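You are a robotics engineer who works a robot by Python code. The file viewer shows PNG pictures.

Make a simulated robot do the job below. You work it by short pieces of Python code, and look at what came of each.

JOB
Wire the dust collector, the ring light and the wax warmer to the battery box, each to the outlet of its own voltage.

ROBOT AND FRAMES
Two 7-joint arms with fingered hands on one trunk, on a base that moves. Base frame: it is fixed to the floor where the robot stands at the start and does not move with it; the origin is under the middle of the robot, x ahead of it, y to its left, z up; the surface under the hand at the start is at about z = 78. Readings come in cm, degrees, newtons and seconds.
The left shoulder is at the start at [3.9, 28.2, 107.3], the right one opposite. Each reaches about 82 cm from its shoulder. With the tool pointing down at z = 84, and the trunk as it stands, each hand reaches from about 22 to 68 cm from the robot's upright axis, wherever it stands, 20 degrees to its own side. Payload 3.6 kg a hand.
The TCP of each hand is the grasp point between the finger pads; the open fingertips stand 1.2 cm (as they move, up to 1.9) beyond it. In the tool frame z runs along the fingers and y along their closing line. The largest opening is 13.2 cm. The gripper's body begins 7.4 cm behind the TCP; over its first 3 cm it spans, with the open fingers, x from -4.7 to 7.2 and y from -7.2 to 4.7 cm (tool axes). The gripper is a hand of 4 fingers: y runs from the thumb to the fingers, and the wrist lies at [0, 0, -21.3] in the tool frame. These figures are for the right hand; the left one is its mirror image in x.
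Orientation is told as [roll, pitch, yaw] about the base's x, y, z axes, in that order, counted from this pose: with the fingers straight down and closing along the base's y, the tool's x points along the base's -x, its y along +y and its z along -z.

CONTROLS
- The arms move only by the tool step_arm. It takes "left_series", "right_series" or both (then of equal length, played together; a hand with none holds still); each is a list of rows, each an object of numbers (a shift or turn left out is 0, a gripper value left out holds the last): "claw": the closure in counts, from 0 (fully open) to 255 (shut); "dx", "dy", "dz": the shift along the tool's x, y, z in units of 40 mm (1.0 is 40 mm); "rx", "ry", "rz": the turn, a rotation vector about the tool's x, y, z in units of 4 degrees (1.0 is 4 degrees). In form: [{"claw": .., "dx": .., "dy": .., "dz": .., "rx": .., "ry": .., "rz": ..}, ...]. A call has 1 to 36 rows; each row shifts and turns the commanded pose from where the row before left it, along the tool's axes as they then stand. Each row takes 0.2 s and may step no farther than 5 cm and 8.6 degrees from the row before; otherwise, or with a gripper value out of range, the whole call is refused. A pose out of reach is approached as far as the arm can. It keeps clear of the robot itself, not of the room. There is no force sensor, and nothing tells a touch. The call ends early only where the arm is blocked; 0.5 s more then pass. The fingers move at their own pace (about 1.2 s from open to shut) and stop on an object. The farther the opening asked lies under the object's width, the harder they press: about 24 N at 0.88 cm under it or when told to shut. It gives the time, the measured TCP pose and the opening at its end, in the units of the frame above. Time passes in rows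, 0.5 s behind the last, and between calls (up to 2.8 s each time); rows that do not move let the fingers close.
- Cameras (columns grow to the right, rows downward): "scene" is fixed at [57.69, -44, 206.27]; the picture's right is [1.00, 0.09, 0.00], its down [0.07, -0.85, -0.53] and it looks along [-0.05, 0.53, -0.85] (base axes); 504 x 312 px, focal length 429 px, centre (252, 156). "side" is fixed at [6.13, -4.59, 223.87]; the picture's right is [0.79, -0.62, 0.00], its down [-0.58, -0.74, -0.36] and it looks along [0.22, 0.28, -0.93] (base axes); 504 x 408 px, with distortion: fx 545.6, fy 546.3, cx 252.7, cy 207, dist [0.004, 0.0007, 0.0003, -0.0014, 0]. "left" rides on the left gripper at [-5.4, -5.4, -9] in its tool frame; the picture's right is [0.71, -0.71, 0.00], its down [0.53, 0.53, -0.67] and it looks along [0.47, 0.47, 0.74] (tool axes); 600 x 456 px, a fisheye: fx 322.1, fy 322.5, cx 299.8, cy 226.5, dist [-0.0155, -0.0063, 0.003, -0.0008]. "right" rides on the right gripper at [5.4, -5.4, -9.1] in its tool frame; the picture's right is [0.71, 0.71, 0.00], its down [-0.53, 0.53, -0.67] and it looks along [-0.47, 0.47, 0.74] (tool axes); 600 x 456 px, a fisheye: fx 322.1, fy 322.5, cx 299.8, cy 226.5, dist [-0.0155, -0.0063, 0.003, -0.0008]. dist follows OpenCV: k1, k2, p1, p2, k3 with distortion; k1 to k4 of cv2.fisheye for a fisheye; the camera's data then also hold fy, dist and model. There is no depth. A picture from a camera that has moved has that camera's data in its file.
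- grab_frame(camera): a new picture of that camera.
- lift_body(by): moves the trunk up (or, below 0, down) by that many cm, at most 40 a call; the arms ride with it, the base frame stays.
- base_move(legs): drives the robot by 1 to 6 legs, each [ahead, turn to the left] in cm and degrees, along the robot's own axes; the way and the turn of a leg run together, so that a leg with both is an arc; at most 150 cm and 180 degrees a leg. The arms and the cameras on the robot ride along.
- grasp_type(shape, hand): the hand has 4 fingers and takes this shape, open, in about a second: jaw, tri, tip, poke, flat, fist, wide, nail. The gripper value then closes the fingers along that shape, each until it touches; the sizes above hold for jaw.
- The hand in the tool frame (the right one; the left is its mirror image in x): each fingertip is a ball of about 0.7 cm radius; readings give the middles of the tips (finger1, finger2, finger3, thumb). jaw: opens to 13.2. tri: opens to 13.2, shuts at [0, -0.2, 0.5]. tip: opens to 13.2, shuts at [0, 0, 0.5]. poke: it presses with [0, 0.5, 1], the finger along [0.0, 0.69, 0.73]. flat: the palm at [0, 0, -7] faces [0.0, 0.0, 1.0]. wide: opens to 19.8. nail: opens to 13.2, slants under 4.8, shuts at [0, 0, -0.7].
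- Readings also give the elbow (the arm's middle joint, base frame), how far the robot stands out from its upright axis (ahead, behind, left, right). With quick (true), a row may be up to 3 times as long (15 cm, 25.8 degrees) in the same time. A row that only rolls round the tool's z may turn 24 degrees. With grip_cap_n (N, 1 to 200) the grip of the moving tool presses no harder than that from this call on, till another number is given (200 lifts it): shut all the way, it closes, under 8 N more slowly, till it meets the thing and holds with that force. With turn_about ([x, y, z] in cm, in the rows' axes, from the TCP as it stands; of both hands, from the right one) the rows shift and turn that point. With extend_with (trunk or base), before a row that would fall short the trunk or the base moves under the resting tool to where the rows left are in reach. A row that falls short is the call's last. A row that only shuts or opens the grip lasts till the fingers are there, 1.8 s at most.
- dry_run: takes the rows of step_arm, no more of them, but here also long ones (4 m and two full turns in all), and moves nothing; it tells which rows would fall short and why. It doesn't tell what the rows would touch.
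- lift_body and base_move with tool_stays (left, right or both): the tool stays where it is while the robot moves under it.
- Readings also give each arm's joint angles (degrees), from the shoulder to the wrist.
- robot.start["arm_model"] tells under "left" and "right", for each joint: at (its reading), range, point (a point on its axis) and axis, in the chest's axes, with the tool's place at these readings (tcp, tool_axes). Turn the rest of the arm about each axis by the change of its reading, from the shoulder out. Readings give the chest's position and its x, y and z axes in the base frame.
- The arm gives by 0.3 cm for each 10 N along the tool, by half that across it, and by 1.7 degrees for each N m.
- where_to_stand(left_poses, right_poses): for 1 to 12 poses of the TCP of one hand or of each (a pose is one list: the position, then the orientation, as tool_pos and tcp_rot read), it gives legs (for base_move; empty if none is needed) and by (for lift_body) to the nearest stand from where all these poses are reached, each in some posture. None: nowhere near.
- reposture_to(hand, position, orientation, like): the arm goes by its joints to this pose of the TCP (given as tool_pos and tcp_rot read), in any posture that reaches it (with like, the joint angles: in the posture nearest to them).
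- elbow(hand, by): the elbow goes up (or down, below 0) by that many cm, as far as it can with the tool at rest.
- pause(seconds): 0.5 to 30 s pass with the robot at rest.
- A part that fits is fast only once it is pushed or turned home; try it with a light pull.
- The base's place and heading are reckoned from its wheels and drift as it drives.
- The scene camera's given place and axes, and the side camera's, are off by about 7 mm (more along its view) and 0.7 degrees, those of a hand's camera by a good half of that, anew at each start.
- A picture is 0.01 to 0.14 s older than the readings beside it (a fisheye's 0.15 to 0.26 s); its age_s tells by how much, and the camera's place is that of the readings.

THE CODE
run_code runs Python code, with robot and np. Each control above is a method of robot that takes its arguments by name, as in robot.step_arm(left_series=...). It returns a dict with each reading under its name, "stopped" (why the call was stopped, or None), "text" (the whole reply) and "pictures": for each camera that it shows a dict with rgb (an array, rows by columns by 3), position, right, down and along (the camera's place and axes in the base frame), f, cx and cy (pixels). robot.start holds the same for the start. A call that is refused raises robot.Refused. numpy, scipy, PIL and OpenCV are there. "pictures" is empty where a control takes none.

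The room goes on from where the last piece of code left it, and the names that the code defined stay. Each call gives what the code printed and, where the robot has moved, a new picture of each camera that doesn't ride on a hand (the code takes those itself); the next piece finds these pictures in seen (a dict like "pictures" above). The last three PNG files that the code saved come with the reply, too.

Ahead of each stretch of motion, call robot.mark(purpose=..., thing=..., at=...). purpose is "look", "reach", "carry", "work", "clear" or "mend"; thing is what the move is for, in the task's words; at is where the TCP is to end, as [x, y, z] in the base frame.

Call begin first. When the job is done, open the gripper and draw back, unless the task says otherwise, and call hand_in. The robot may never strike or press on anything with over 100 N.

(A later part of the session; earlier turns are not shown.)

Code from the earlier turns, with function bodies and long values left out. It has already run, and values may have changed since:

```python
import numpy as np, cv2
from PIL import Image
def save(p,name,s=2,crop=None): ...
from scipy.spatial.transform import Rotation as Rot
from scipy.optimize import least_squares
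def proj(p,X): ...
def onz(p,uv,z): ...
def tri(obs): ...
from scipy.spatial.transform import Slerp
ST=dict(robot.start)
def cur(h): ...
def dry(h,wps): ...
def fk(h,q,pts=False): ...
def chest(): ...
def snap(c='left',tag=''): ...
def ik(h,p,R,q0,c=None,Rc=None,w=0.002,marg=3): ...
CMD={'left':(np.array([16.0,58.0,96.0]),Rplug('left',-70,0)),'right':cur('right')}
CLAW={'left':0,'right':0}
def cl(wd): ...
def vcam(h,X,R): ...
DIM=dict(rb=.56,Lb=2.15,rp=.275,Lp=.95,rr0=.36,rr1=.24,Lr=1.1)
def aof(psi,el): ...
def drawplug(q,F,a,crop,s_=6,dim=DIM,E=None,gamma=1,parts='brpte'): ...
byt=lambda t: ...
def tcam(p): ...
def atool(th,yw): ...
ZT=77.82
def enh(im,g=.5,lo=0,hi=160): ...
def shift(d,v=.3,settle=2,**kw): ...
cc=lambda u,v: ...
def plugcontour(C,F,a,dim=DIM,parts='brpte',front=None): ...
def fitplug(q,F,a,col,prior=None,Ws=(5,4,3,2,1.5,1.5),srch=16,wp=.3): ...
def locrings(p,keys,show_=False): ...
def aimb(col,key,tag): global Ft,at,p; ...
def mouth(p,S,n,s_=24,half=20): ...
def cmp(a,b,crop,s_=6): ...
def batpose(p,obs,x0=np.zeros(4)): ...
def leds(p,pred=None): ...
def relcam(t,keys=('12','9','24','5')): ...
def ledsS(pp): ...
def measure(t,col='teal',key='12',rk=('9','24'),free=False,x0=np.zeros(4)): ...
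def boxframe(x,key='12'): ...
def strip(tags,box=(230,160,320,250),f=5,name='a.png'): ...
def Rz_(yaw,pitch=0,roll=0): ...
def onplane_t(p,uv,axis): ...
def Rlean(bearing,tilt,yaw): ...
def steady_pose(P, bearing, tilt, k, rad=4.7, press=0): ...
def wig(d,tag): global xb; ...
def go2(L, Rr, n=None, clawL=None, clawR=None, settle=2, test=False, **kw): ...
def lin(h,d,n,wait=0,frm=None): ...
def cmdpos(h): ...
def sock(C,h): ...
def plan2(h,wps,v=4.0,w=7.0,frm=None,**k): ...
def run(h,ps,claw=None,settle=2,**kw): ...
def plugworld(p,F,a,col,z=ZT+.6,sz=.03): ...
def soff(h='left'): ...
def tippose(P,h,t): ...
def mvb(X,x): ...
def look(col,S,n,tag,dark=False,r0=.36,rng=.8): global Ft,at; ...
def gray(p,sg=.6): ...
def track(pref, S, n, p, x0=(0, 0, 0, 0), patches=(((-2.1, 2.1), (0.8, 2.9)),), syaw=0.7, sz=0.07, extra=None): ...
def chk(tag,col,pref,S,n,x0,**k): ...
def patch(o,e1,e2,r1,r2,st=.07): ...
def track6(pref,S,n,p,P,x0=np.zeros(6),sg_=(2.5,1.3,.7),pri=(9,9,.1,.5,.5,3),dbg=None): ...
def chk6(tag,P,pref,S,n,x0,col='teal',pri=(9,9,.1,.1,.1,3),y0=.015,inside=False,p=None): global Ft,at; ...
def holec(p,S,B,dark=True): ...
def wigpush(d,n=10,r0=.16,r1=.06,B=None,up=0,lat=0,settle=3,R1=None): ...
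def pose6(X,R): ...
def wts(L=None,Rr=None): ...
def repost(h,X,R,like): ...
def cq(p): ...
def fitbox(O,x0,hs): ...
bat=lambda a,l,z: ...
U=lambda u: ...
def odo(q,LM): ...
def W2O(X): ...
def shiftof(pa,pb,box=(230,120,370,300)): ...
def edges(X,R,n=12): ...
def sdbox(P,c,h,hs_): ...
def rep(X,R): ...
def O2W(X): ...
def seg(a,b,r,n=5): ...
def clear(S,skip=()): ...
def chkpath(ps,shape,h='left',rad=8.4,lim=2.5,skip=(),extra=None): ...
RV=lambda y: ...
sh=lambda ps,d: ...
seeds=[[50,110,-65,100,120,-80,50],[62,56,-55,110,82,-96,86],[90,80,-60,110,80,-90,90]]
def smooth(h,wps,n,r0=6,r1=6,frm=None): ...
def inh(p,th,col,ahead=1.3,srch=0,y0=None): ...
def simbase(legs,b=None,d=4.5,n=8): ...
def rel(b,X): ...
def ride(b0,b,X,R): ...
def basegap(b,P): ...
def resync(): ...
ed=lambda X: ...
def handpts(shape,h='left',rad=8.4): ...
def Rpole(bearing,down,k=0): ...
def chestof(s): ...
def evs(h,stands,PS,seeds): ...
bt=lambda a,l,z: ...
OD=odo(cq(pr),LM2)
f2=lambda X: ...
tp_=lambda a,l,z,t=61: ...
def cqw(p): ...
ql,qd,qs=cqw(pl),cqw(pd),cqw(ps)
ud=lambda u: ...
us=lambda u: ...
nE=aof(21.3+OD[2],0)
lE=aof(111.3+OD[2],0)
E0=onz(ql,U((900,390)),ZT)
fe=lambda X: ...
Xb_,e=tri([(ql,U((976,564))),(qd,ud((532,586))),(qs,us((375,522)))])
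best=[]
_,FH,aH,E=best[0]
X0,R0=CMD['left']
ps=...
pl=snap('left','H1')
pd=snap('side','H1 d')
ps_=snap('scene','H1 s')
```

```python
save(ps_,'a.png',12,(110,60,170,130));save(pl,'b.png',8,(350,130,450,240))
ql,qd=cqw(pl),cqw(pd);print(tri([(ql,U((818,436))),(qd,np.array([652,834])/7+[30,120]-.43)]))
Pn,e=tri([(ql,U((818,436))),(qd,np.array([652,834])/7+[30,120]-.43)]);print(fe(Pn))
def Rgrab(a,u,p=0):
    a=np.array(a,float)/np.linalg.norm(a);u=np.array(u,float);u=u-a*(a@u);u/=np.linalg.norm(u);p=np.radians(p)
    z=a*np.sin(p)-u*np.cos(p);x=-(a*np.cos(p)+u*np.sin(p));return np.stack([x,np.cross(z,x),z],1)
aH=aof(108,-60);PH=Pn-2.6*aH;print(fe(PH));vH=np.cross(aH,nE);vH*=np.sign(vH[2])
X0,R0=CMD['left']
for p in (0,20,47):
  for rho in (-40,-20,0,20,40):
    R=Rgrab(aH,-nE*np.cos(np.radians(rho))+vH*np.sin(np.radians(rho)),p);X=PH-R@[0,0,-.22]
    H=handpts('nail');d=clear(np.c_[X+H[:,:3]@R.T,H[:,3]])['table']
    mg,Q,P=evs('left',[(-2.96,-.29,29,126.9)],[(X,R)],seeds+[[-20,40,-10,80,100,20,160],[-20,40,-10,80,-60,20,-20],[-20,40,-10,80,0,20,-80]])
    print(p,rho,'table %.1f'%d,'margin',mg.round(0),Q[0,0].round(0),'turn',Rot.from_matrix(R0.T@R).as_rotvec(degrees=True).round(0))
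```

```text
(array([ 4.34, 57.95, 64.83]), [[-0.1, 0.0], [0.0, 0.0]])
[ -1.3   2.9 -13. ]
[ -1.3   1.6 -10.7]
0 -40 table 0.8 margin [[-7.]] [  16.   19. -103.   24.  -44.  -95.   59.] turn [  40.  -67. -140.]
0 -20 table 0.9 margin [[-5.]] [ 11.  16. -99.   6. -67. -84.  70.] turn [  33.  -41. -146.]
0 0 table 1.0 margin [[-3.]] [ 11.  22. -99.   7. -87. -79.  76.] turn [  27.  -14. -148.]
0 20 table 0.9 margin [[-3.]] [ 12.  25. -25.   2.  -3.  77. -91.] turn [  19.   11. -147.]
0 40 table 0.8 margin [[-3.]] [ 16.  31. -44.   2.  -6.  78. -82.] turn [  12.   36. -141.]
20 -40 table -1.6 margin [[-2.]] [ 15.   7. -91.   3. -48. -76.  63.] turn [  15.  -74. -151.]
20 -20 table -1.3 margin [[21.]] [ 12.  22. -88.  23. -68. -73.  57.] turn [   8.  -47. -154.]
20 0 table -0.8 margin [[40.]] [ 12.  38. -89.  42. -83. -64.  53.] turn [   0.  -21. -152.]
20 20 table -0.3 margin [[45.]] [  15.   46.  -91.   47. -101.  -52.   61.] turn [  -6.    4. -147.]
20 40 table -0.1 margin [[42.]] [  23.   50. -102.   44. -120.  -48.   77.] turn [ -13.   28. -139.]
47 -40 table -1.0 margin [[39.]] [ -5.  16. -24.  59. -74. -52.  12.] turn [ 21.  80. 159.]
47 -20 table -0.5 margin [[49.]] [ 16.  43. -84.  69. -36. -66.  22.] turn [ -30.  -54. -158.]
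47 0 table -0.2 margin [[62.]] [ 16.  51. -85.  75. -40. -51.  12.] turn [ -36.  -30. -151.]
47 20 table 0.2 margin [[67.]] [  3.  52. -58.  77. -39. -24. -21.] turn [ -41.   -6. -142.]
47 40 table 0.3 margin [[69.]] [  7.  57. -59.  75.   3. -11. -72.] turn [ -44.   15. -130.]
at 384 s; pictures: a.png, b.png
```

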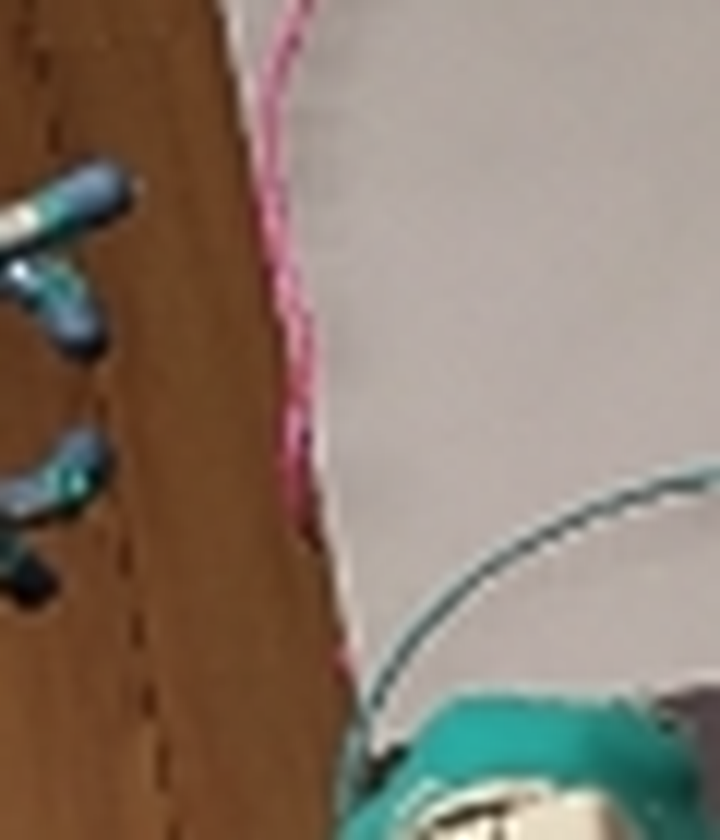

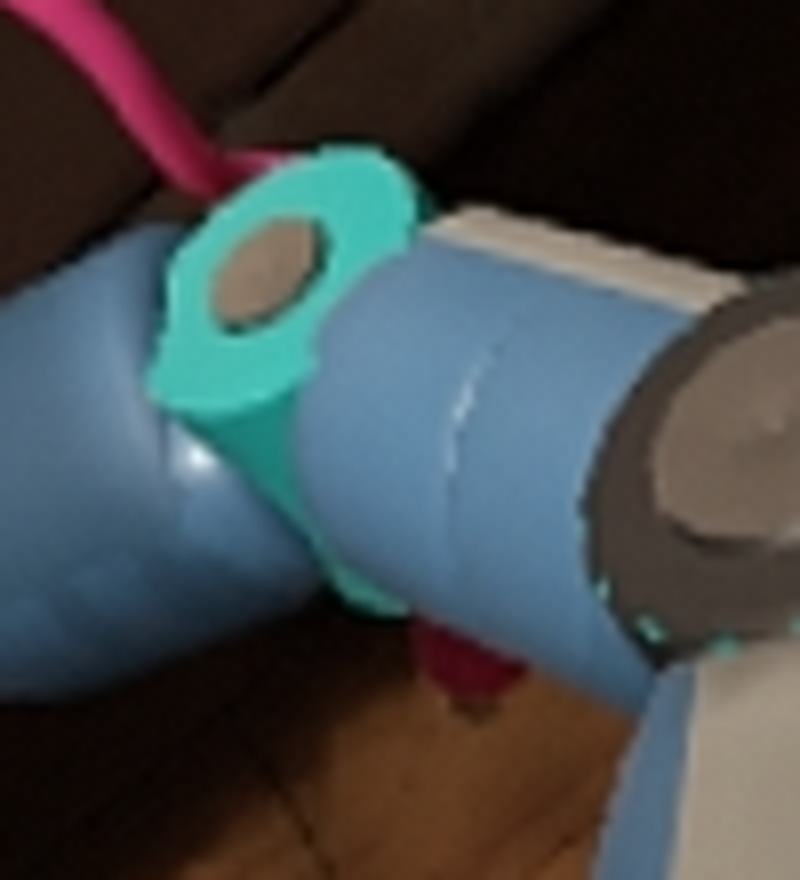

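```python
H=handpts('nail')
for p in (48,52,56):
  print(p,[(rho,round(clear(np.c_[PH-R@[0,0,-.3]+H[:,:3]@R.T,H[:,3]])['table'],2)) for rho in (10,20,30,40) for R in [Rgrab(aH,-nE*np.cos(np.radians(rho))+vH*np.sin(np.radians(rho)),p)]])
rho=25;uH=-nE*np.cos(np.radians(rho))+vH*np.sin(np.radians(rho));RH=Rgrab(aH,uH,52);XH=PH-RH@[0,0,-.3];print(RH.round(2),'y tool vs v',RH[:,1]@vH)
Xpre=XH-9.5*nE-.5*RH[:,1]
slr=Slerp([0,1],Rot.from_matrix([R0,RH]))
A=plan2('left',[((X0+Xpre)/2-3.5*nE,slr(.5).as_matrix()),(Xpre,RH)],v=2,w=7.5);print(len(A));chkpath(A,'nail',lim=9);print(dry('left',A+[(XH,RH)]))
qv=vcam('left',Xpre,RH);print(RH.T@(PH-Xpre),proj(qv,[PH,PH+2.5*aH,PH-2*aH])*2)
for d in (6,4,2): qv=vcam('left',XH-d*nE,RH);print(d,(RH.T@(d*nE)).round(1),(proj(qv,[PH,PH+2.5*aH])*2).round().tolist())
```

```text
48 [(10, 0.08), (20, 0.26), (30, 0.28), (40, 0.28)]
52 [(10, 0.27), (20, 0.33), (30, 0.37), (40, 0.41)]
56 [(10, 0.36), (20, 0.35), (30, 0.34), (40, 0.16)]
[[ 0.87 -0.1   0.48]
 [-0.3  -0.88  0.37]
 [ 0.39 -0.47 -0.8 ]] y tool vs v -0.9057531570754032
21
clear {'table': (3.08, 20)}
every row is in reach
left fingertips at the last pose, as now bent (base frame): [[-3.7, 59.3, 63.9], [4.2, 54.5, 66.5], [12.6, 53.5, 71.3], [4.7, 58.5, 68.5]]
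[ 6.58 -3.51  5.26] [[847.88 383.45]
 [803.33 315.78]
 [883.46 441.22]]
6 [ 4.2 -2.5  3.5] [[794.0, 397.0], [744.0, 318.0]]
4 [ 2.8 -1.7  2.3] [[744.0, 413.0], [691.0, 327.0]]
2 [ 1.4 -0.8  1.2] [[682.0, 434.0], [628.0, 339.0]]
at 384 s; pictures: scene, side
```

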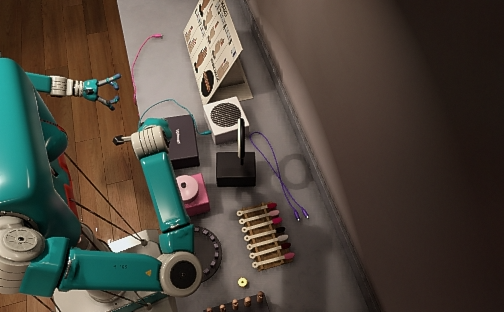

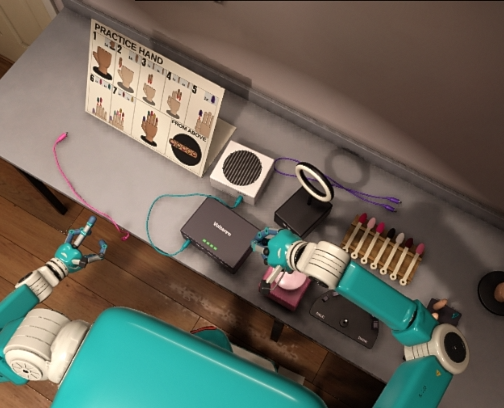

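```python
Xv=PH-RH@[5.5,0,8.5];print(fe(Xv),proj(vcam('left',Xv,RH),[PH,PH+2.5*aH,PH-2*aH])*2)
A=plan2('left',[((X0+Xv)/2-4*nE,slr(.5).as_matrix()),(Xv,RH)],v=2,w=7.5);print(len(A));chkpath(A,'nail',lim=9);t=dry('left',A);print(t[:30]);assert 'every' in t
n=len(A);run('left',A,claw=np.linspace(CLAW['left'],cl(3.8),n),settle=3)
pl=snap('left','H2');pd=snap('side','H2 d');save(pl,'c.png',2);save(pd,'b.png',7,(30,120,180,270))
```

```text
[-10.1   3.6  -6.1] [[718.93 366.57]
 [683.2  309.36]
 [748.71 415.93]]
21
clear {'table': (2.74, 20)}
every row is in reach
left fin
stopped: None | t 388.5 left [-4.16, 55.38, 71.72] [-30.4, 22.6, 160.9] w 3.63 q [-16.1, -8.8, 44.0, 97.2, 34.7, -54.7, 166.2] elbow [-19.3, 20.13, 96.41] chest [-3.03, 0.2, 126.83]
["left joints allow a turn about the tool's z of: [360.0, -10.0]"]
  lag [-0.01  0.1   0.01] [0.16 0.23 0.22] tips [[-9.42, -0.07, -0.66], [0.0, 2.52, -0.72], [9.48, -0.04, -0.79], [0.01, -2.68, -0.6]]
at 389 s; pictures: scene, side, c.png, b.png
```

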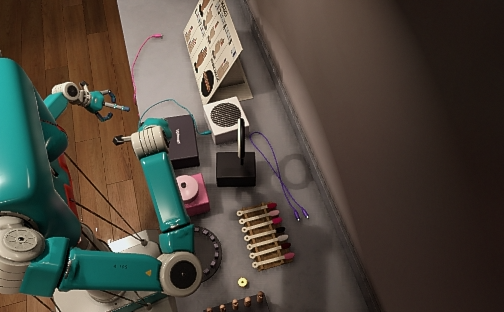

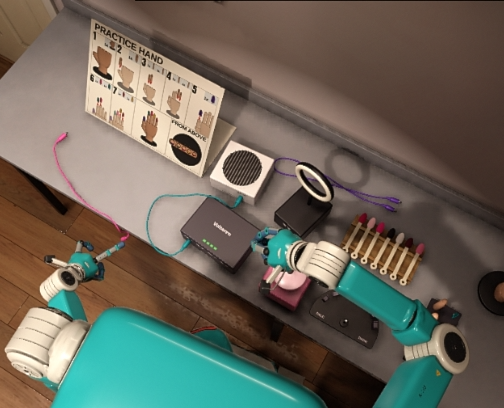

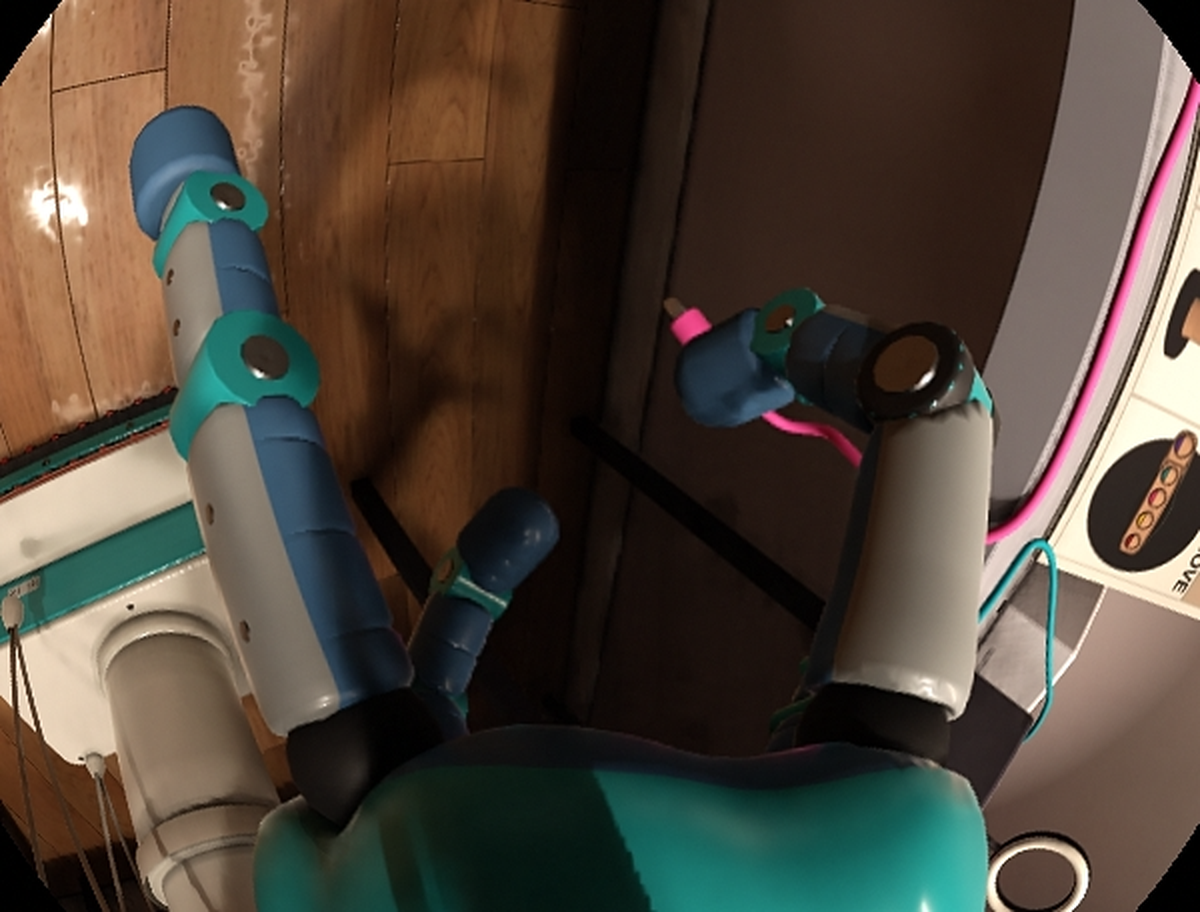

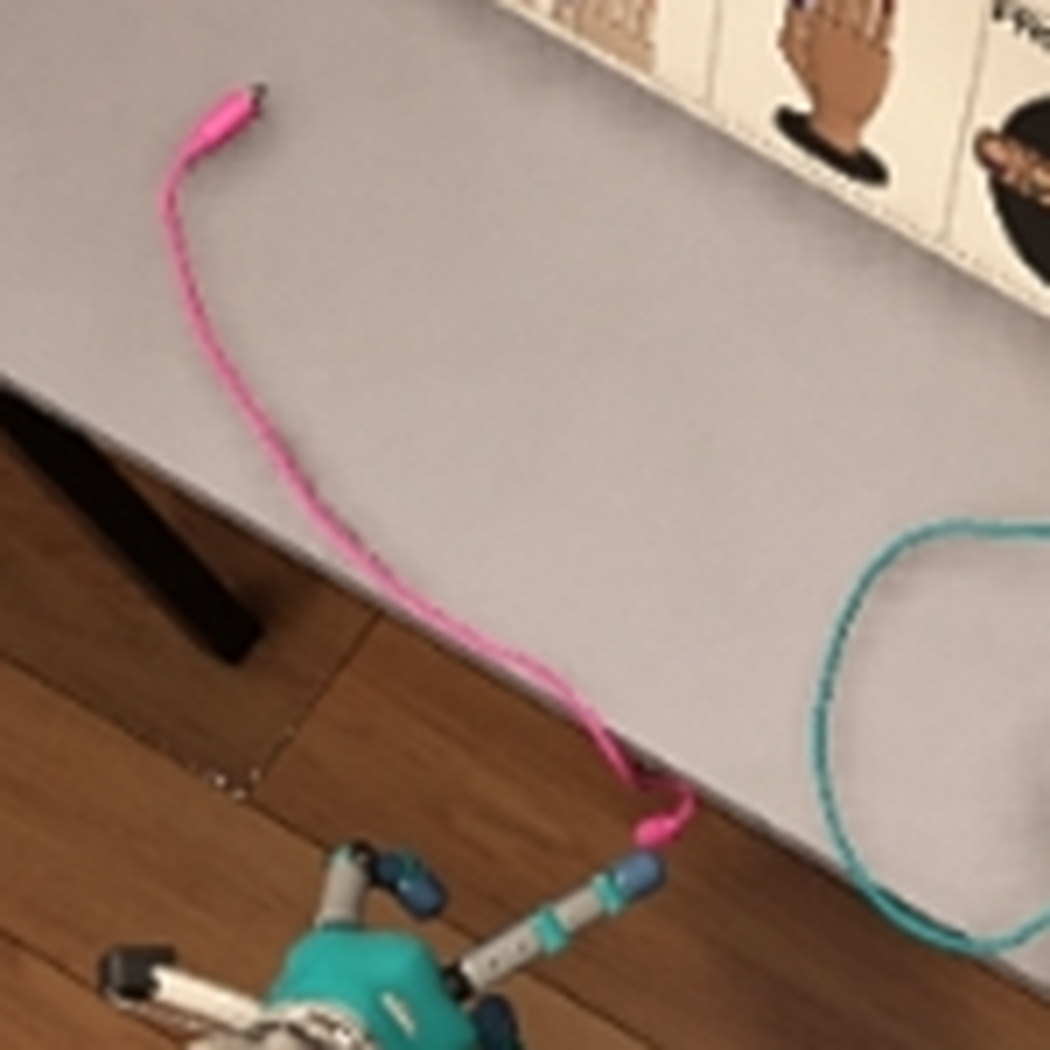

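```python
p1=byt('H1');q1=cqw(p1);q2=cqw(pl);qd=cqw(pd)
save(enh(pl['rgb'],.6,0,200),'a.png',9,(315,135,435,245));save(pd,'b.png',30,(112,226,137,246))
Pn,e=tri([(q1,U((818,437))),(q2,U((668,300)))]);print(fe(Pn),e,proj(qd,Pn))
print(proj(q2,[PH+2.6*aH,PH+1.65*aH,PH-1.9*aH])*2)
print(dry('left',[(XH-9*nE,RH),(XH,RH)]))
q=np.array(ST['left_joint angles']);X0,R0=CMD['left']
for X in (X0,XH-9*nE,XH):
    q,e,P=ik('left',X,RH,q);print(q.round(0),round(e,2),P[3].round(0))
# elbow swivel
q=np.array(ST['left_joint angles']);c,Rc=chest()
for j3 in range(40,-70,-10):
    pt=Rc.T@(X0-c);Rt=Rc.T@R0
    f=lambda q_:np.r_[fk('left',q_)[0]-pt,20*Rot.from_matrix(fk('left',q_)[1]@Rt.T).as_rotvec(),q_[2]-j3]
    q=least_squares(f,q).x;print(q.round(0),(fk('left',q,True)[2][3]@Rc.T+c).round(0))
```

```text
[ -1.    3.  -13.8] [[1.7, 0.6], [1.9, -0.9]] [[123.66 238.76]]
[[681.91 307.68]
 [695.2  328.73]
 [747.27 414.09]]
every row is in reach
left fingertips at the last pose, as now bent (base frame): [[-3.5, 59.3, 63.8], [4.3, 54.2, 66.2], [12.8, 53.5, 71.2], [4.9, 58.8, 68.5]]
[-16.  -9.  44.  97.  35. -55. 166.] 0.0 [-19.  20.  96.]
[-15.  -9.  43.  86.  38. -46. 160.] 0.0 [-19.  20.  96.]
[ -3.  -8.  44.  79.  26. -44. 167.] 0.0 [-13.  24.  96.]
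[-18.  -6.  40.  97.  36. -53. 169.] [-21.  20.  97.]
[-23.   1.  30.  96.  37. -47. 179.] [-25.  22.  97.]
[-27.   9.  20.  96.  37. -41. 191.] [-29.  24.  99.]
[-29.  19.  10.  96.  34. -35. 205.] [-32.  28. 100.]
[-30.  29.  -0.  96.  28. -29. 223.] [-34.  32. 103.]
[-29.  39. -10.  96.  17. -25. 245.] [-35.  36. 105.]
[-27.  48. -20.  96.   3. -23. 269.] [-35.  40. 107.]
[-23.  55. -30.  96. -10. -23. 291.] [-34.  43. 109.]
[-18.  61. -40.  97. -20. -25. 309.] [-33.  46. 111.]
[-12.  65. -50.  97. -27. -28. 322.] [-31.  48. 112.]
[ -6.  68. -60.  97. -31. -31. 332.] [-30.  50. 113.]
at 389 s; pictures: scene, side, a.png, b.png
```

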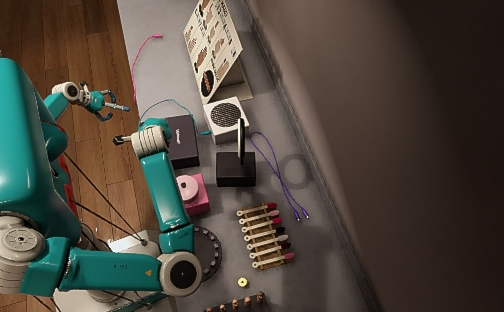

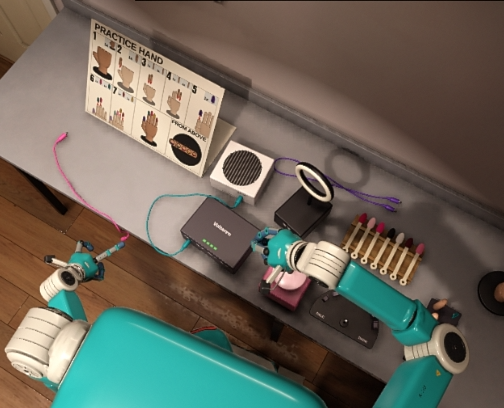

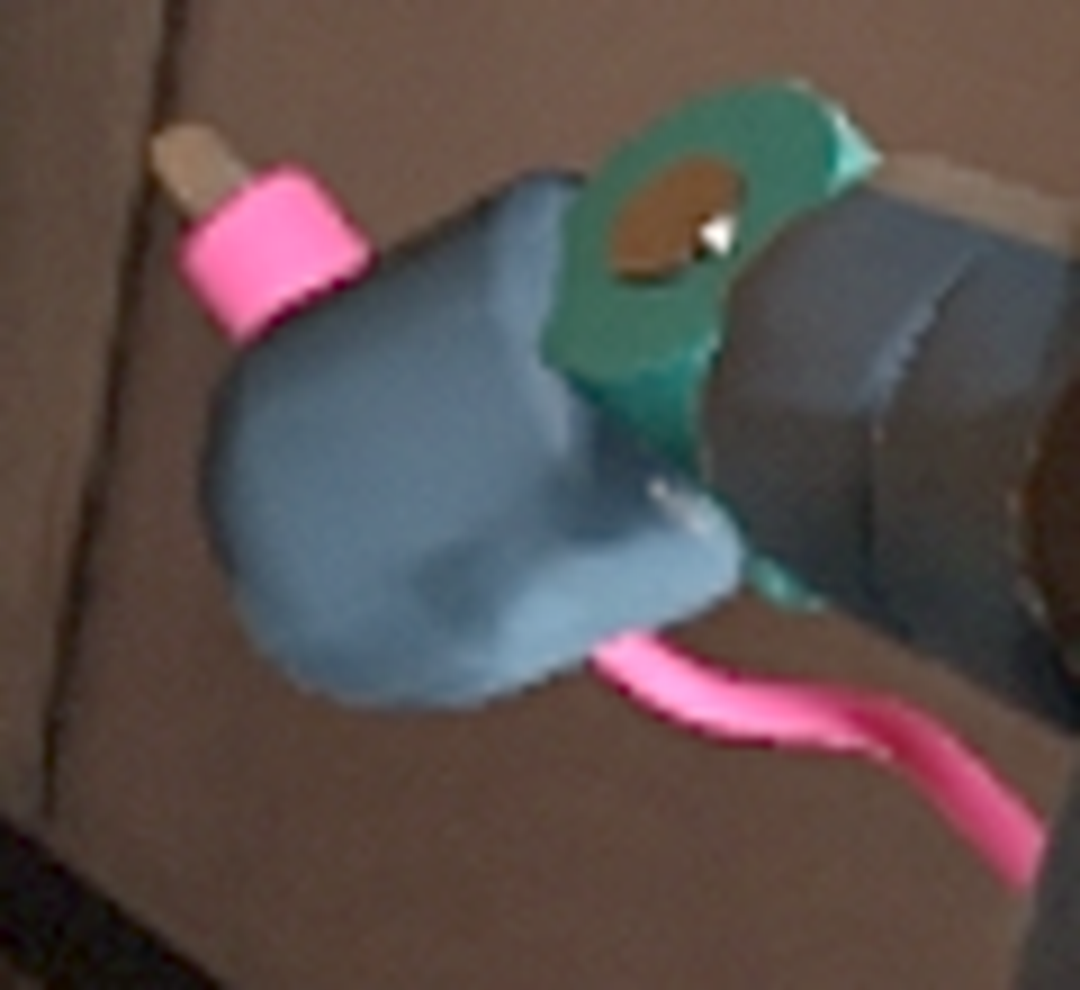

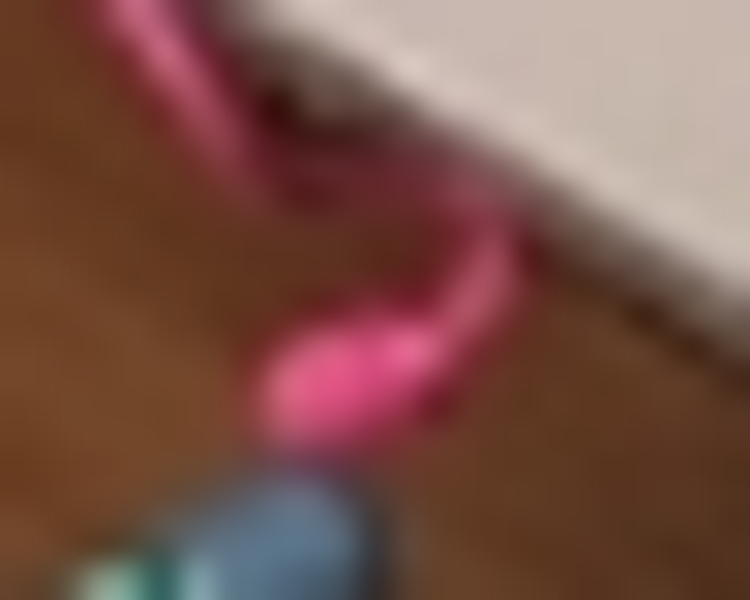

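```python
run('left',[CMD['left']]*2,claw=[cl(6),cl(7.5)],settle=2)
pl=snap('left','H3');save(pl,'c.png',2);q2=cqw(pl)
res=[]
for hd,el in ((108,-60),(133,-50),(120,-55)):
    a0=aof(hd,el);F0_=Pn-.96*a0
    F,a,E,_=fitplug(q2,F0_,a0,'pink',lambda F,a:list((F+.96*a-Pn)/.25),srch=6);res.append((F,a,E))
    print(fe(F),'heading %.0f el %.0f'%(np.degrees(np.arctan2(a[1],a[0])),np.degrees(np.arcsin(a[2]))),E[2].sum().round(1),'side px',((proj(qd,[F,F-2.3*a,F-3.5*a])-[112,226]+.5)*30).round().tolist())
F,a,E=res[-1];Image.fromarray(drawplug(q2,F,a,(315,135,415,235),9,DIM,E,gamma=.8)).save('a.png')
```

```text
stopped: None | t 390.7 left [-4.15, 55.4, 71.72] [-30.4, 22.6, 160.8] w 7.55 q [-16.1, -8.8, 44.0, 97.2, 34.7, -54.7, 166.1] elbow [-19.3, 20.13, 96.41] chest [-3.02, 0.21, 126.83]
["left joints allow a turn about the tool's z of: [360.0, -10.0]"]
  lag [0.   0.12 0.01] [0.16 0.23 0.12] tips [[-9.44, 0.07, -0.66], [0.01, 4.55, 0.45], [9.48, -0.04, -0.79], [-0.03, -4.36, 0.5]]
[ -1.1   2.5 -12.9] heading 124 el -62 57.5 side px [[375.0, 405.0], [431.0, 377.0], [461.0, 363.0]]
[ -1.1   2.5 -12.9] heading 124 el -62 57.5 side px [[375.0, 405.0], [431.0, 377.0], [462.0, 363.0]]
[ -1.1   2.5 -12.9] heading 124 el -62 57.5 side px [[375.0, 405.0], [432.0, 377.0], [462.0, 363.0]]
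at 391 s; pictures: scene, side, c.png, a.png
```

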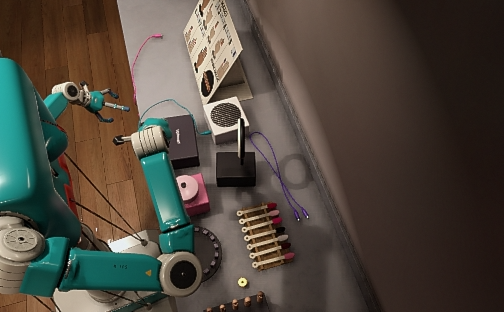

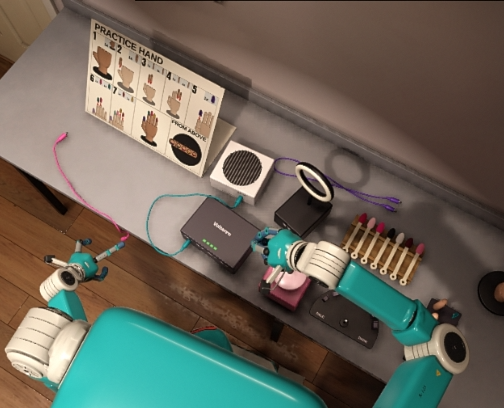

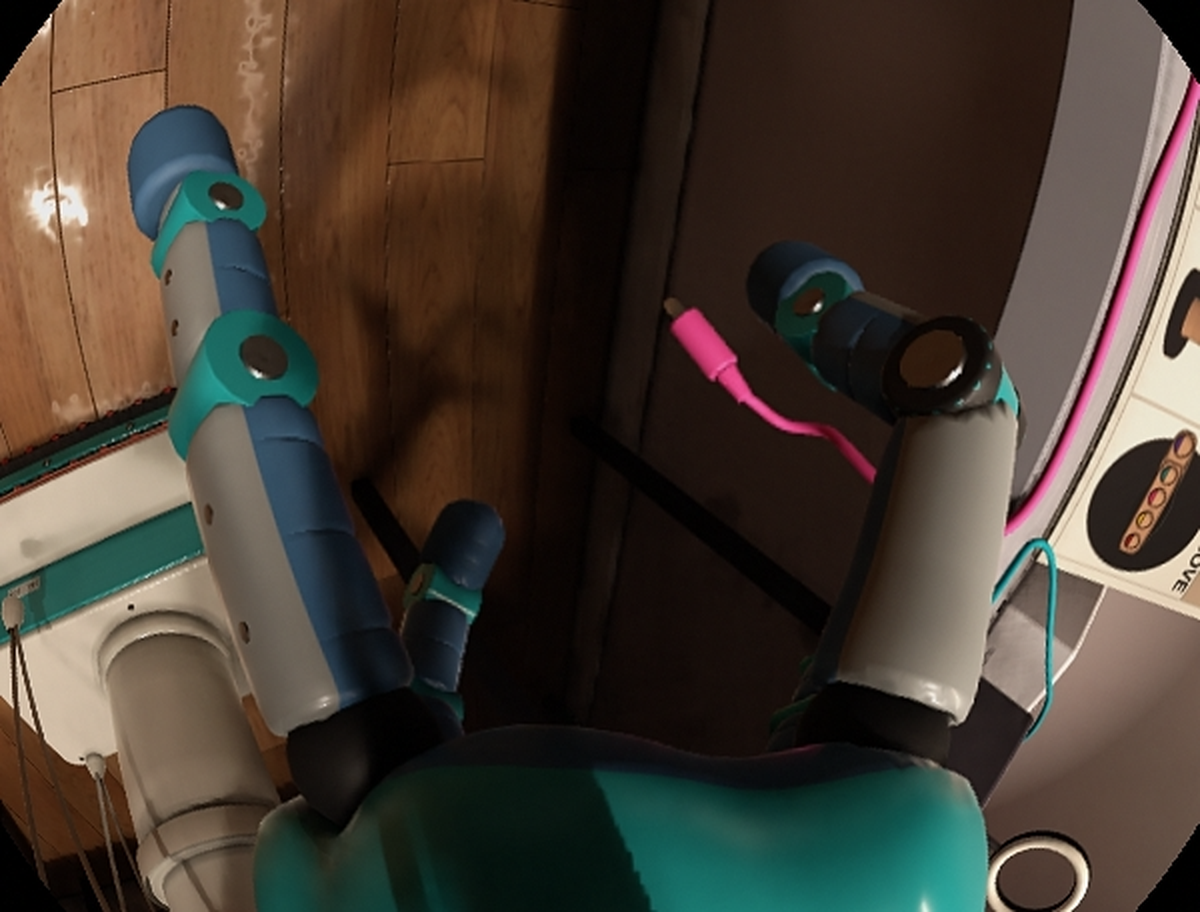

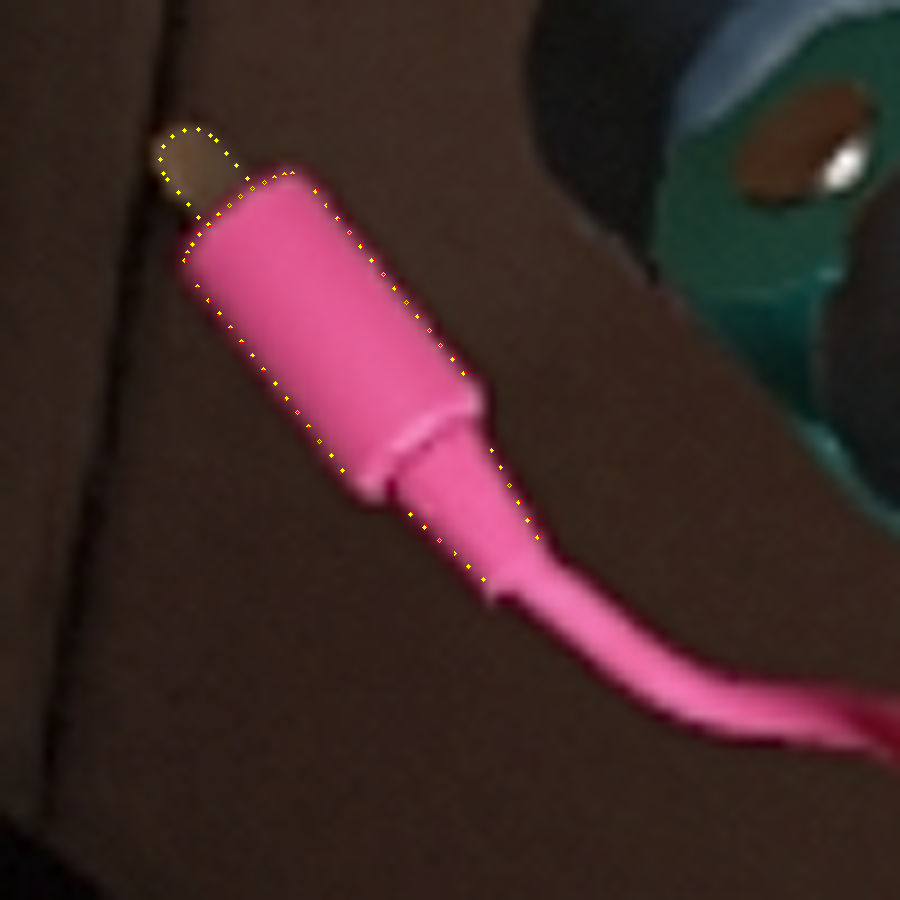

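```python
FH,aH=res[-1][0],aof(128,-61)
poly=np.array([(430,350),(480,290),(505,230),(450,190),(380,180),(270,170),(210,100),(130,0)])/30+[112,226]-.48
poly=np.vstack([poly,np.array([(560,680),(520,660),(480,645)])/7+[30,120]-.43]);pp=np.vstack([np.linspace(poly[i],poly[i+1],12) for i in range(len(poly)-1)])+[1.,0.2]
CH=[FH-t*aH for t in(-.9,0,1,2,3.5)]
for u in ((770,417),(795,427),(825,432),(850,450),(872,475),(1010,527),(1035,498)):
    best=min(((np.abs(e).max(),X) for w in pp for X,e in [tri([(q2,U(u)),(qd,w)])]),key=lambda b:b[0]+.15*np.linalg.norm(b[1]-CH[-1]));print(u,fe(best[1]),best[0]);CH.append(best[1])
CH=np.array(CH);CHs=np.vstack([np.linspace(CH[i],CH[i+1],6) for i in range(len(CH)-1)])
PH=FH-1.45*aH;vH=np.cross(aH,nE);vH*=np.sign(vH[2])/np.linalg.norm(vH);oH=-nE+aH*(aH@nE);oH/=np.linalg.norm(oH)
def handnail(op):
    H=handpts('nail').copy();m=(np.abs(H[:,0])<.01)&(np.abs(H[:,1])>1)&(H[:,2]>-7.4)&(H[:,3]<.9);H[m,1]+=np.sign(H[m,1])*(op-2.4)/2*np.interp(H[m,2],[-7.3,-3.5,-1.3],[0,.6,1]);return H
for p in (50,54):
  for rho in (15,25,35,45):
    R=Rgrab(aH,oH*np.cos(np.radians(rho))+vH*np.sin(np.radians(rho)),p);X=PH-R@[0,0,-.35];H=handnail(3.6);out=[]
    for d in (9,7,5,3,1.5,0):
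        lat=-.0;S_=X-d*nE+H[:,:3]@R.T;out.append((round(clear(np.c_[S_,H[:,3]])['table'],1),round((np.linalg.norm(S_[:,None]-CHs[None],axis=2)-H[:,3:4]-np.r_[[.6]*24,[.2]*(len(CHs)-24)]).min(),1)))
    print(p,rho,[tuple(map(float,o)) for o in out],Rot.from_matrix(R0.T@R).as_rotvec(degrees=True).round(0),dry('left',[(X-9*nE,R),(X,R)])[:22])
```

```text
(770, 417) [-0.5  0.5 -8.8] 0.0
(795, 427) [ 0.2  0.3 -8.1] 0.0
(825, 432) [ 0.3  0.7 -7. ] 0.0
(850, 450) [-0.2  0.9 -5.7] 0.1
(872, 475) [-0.5  0.7 -4.6] 0.1
(1010, 527) [-0.7  1.9  0.1] 0.5
(1035, 498) [-0.3  2.9  0.3] 0.9
50 15 [(3.1, 2.7), (2.2, 1.8), (1.5, 2.0), (1.3, 2.0), (1.0, 1.4), (0.7, 0.7)] [  2.  -6. -11.] left hand would fall s
50 25 [(3.4, 3.6), (2.5, 2.9), (1.7, 2.7), (1.3, 1.9), (1.0, 1.2), (0.3, 0.1)] [-5. -6. -4.] every row is in reach

50 35 [(3.8, 4.7), (2.7, 4.0), (1.8, 3.0), (1.3, 1.5), (0.9, 0.9), (-0.4, -0.6)] [-11.  -5.   4.] every row is in reach

50 45 [(4.3, 5.7), (3.1, 4.1), (2.0, 2.6), (1.3, 1.1), (0.4, 0.2), (-1.1, -1.1)] [-18.  -5.  11.] every row is in reach

54 15 [(3.3, 2.2), (2.5, 1.6), (1.6, 1.8), (1.3, 2.0), (1.1, 1.4), (0.1, 0.2)] [  2. -10. -11.] left hand would fall s
54 25 [(3.6, 3.3), (2.7, 2.8), (1.7, 2.6), (1.4, 1.9), (1.1, 1.0), (-0.3, -0.4)] [ -5. -10.  -3.] left hand would fall s
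54 35 [(4.0, 4.4), (3.0, 3.9), (1.9, 3.0), (1.4, 1.5), (0.6, 0.4), (-0.9, -1.0)] [-11.  -9.   4.] every row is in reach

54 45 [(4.2, 5.6), (3.3, 4.1), (2.1, 2.6), (1.5, 1.1), (-0.0, -0.3), (-1.5, -1.5)] [-18.  -9.  12.] every row is in reach
at 391 s; pictures: scene, side
```

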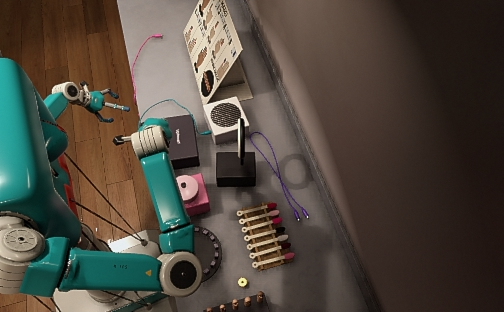

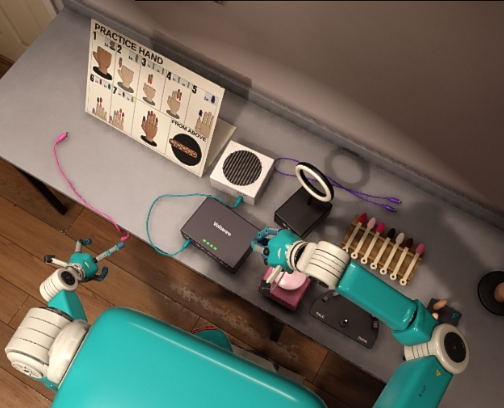

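```python
rho=24;R=Rgrab(aH,oH*np.cos(np.radians(rho))+vH*np.sin(np.radians(rho)),48);off=soff('left');print(off)
X=PH-R@[0,0,-.35]-np.array([0,.1,0])
A=plan2('left',[(X-8.5*nE+[0,0,1.2],R),(X-6*nE+[0,0,.1],R),(X-2.5*nE,R)],v=1.4,w=4)
for op in (6,7.5):
    H=handnail(op);print([(round(clear(np.c_[S_,H[:,3]])['table'],1),round(float((np.linalg.norm(S_[:,None]-CHs[None],axis=2)-H[:,3:4]-np.r_[[.6]*24,[.2]*(len(CHs)-24)]).min()),1)) for X_,R_ in A for S_ in [X_+H[:,:3]@R_.T]])
t=dry('left',A+[(X,R)]);print(t[:200]);assert 'every' in t
run('left',A,claw=np.linspace(cl(7.5),cl(6),len(A)),settle=3)
p4=snap('left','H4');save(p4,'c.png',2);q4=cqw(p4)
F4,a4,E4,_=fitplug(q4,FH,aH,'pink',lambda F,a:list((F-FH)/.3),srch=10);Image.fromarray(drawplug(q4,F4,a4,(270,130,390,260),8,DIM,E4,gamma=.8)).save('a.png')
print(fe(F4),'heading %.0f el %.0f'%(np.degrees(np.arctan2(a4[1],a4[0])),np.degrees(np.arcsin(a4[2]))))
F3,a3,_=res[-1]
for t_ in (-.9,0,2.3,3.5):
    X_,e=tri([(q2,proj(q2,F3-t_*a3)[0]),(q4,proj(q4,F4-t_*a4)[0])]);print(t_,fe(X_),X_,e)
```

```text
[0.   0.12 0.01]
[(2.8, 4.1), (2.6, 4.1), (2.1, 4.0), (2.5, 4.0), (2.7, 3.6), (2.4, 3.0), (2.0, 2.8), (1.5, 2.8), (1.3, 2.4), (1.1, 2.2)]
[(2.8, 4.1), (2.6, 4.1), (2.1, 4.0), (2.5, 4.0), (2.7, 3.6), (2.4, 3.0), (2.0, 2.8), (1.5, 2.8), (1.3, 2.4), (1.1, 2.2)]
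every row is in reach
left fingertips at the last pose, as now bent (base frame): [[-3.6, 58.7, 63.0], [5.1, 52.9, 63.8], [13.5, 54.7, 70.0], [5.7, 61.2, 67.1]]
stopped: None | t 393.4 left [2.98, 56.2, 65.89] [-24.3, 21.1, 167.1] w 6.02 q [0.9, -11.5, 52.5, 80.0, 19.1, -49.5, 168.7] elbow [-11.21, 23.44, 95.98] chest [-3.01, 0.22, 126.88]
["left joints allow a turn about the tool's z of: [360.0, -10.0]"]
  lag [0.13 0.07 0.  ] [0.15 0.16 0.25] tips [[-9.44, 0.07, -0.66], [-0.06, 3.61, 0.01], [9.61, 0.01, -0.96], [0.02, -3.74, -0.05]]
[ -1.1   2.5 -12.9] heading 126 el -60
-0.9 [ -0.6   2.6 -14.3] [ 5.   57.93 63.55] [[-0.0, -0.0], [0.0, 0.1]]
0 [ -0.6   2.3 -13.3] [ 5.15 57.57 64.48] [[0.1, 0.1], [-0.2, -0.2]]
2.3 [ -0.7   1.3 -11. ] [ 5.42 56.69 66.82] [[0.4, 0.0], [-0.6, -0.1]]
3.5 [-0.7  0.8 -9.9] [ 5.67 56.22 67.93] [[0.3, -0.0], [-0.6, -0.0]]
at 393 s; pictures: scene, side, c.png, a.png
```

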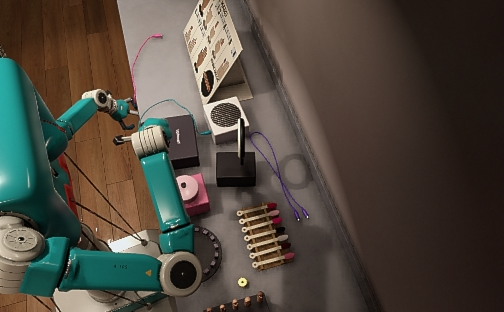

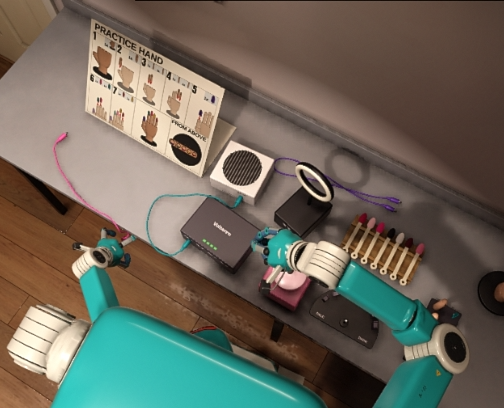

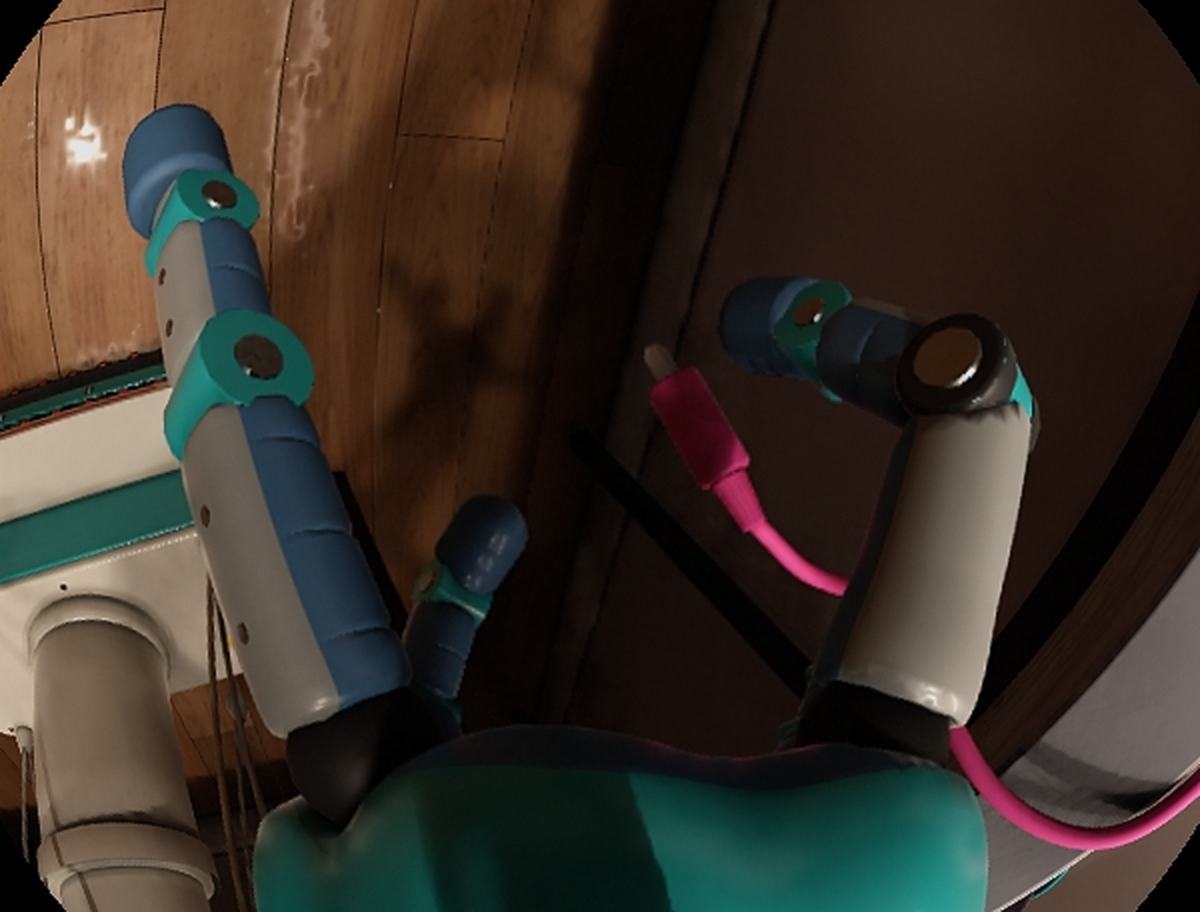

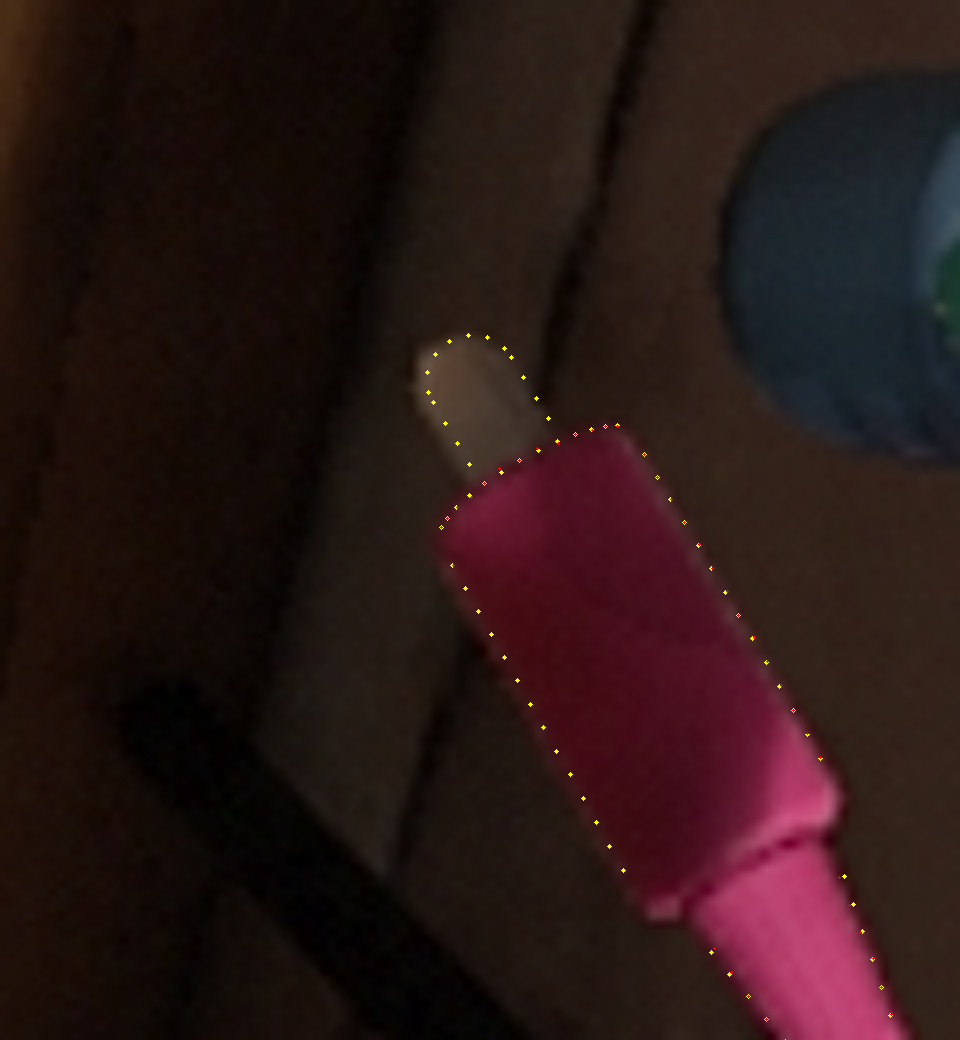

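```python
Ff,af,_,_=fitplug(q4,F4,a4,'pink',None,srch=0);print('free depth',fe(Ff),np.linalg.norm(Ff-q4['position'])-np.linalg.norm(F4-q4['position']))
tp,tR=p4['pose'];print('in tool',tR.T@(F4-tp),'pitch %.1f yaw %.1f'%(np.degrees(np.arctan2((tR.T@a4)[2],-(tR.T@a4)[0])),np.degrees((tR.T@a4)[1])))
X0,R0=CMD['left'];d=(F4-1.45*a4)-(tp+tR@[0,0,-.33]);print(d)
ps=[(X0+d*f,R0) for f in (.25,.55,.8,1)]
run('left',ps,claw=[cl(5),cl(4),cl(3.2),cl(2.6)],settle=3)
p5=snap('left','H5');q5=tcam(p5);cq(p5);tp5,tR5=p5['pose']
for pr_ in (lambda F,a:list((F-tR5.T@(F4-tp5))/.3),None):
    F5,a5,E5,_=fitplug(q5,tR5.T@(F4-tp5),tR5.T@a4,'pink',pr_,srch=8);p=np.arctan2(a5[2],-a5[0])
    print(F5,'pitch %.1f yaw %.1f'%(np.degrees(p),np.degrees(a5[1])),'offset %.2f ahead %.2f y %.2f'%((F5-[0,0,-.3])@[np.sin(p),0,np.cos(p)],(F5-[0,0,-.3])@a5,(F5-1.45*a5)[1]))
Image.fromarray(drawplug(q5,F5,a5,(235,150,365,290),7,DIM,E5,gamma=.6)).save('a.png');save(p5,'c.png',2)
```

```text
free depth [ -1.1   2.5 -12.9] 0.0063905784078865935
in tool [ 0.89 -1.14  1.99] pitch 48.4 yaw -1.4
[2.26 1.03 0.04]
stopped: None | t 395.3 left [5.22, 57.32, 65.98] [-24.3, 21.2, 167.1] w 2.7 q [6.0, -11.6, 56.2, 77.0, 15.7, -49.2, 167.8] elbow [-8.85, 24.46, 96.13] chest [-3.01, 0.22, 126.87]
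["left joints allow a turn about the tool's z of: [360.0, -10.0]"]
  lag [0.11 0.16 0.05] [0.13 0.06 0.25] tips [[-9.33, -0.07, -0.65], [0.0, 1.79, -0.83], [9.48, -0.01, -0.97], [-0.04, -1.99, -0.81]]
[-1.02 -0.19  0.62] pitch 46.1 yaw -0.2 offset -0.09 ahead 1.37 y -0.18
[-1.04 -0.21  0.58] pitch 45.7 yaw -0.4 offset -0.14 ahead 1.36 y -0.20
at 395 s; pictures: scene, side, a.png, c.png
```

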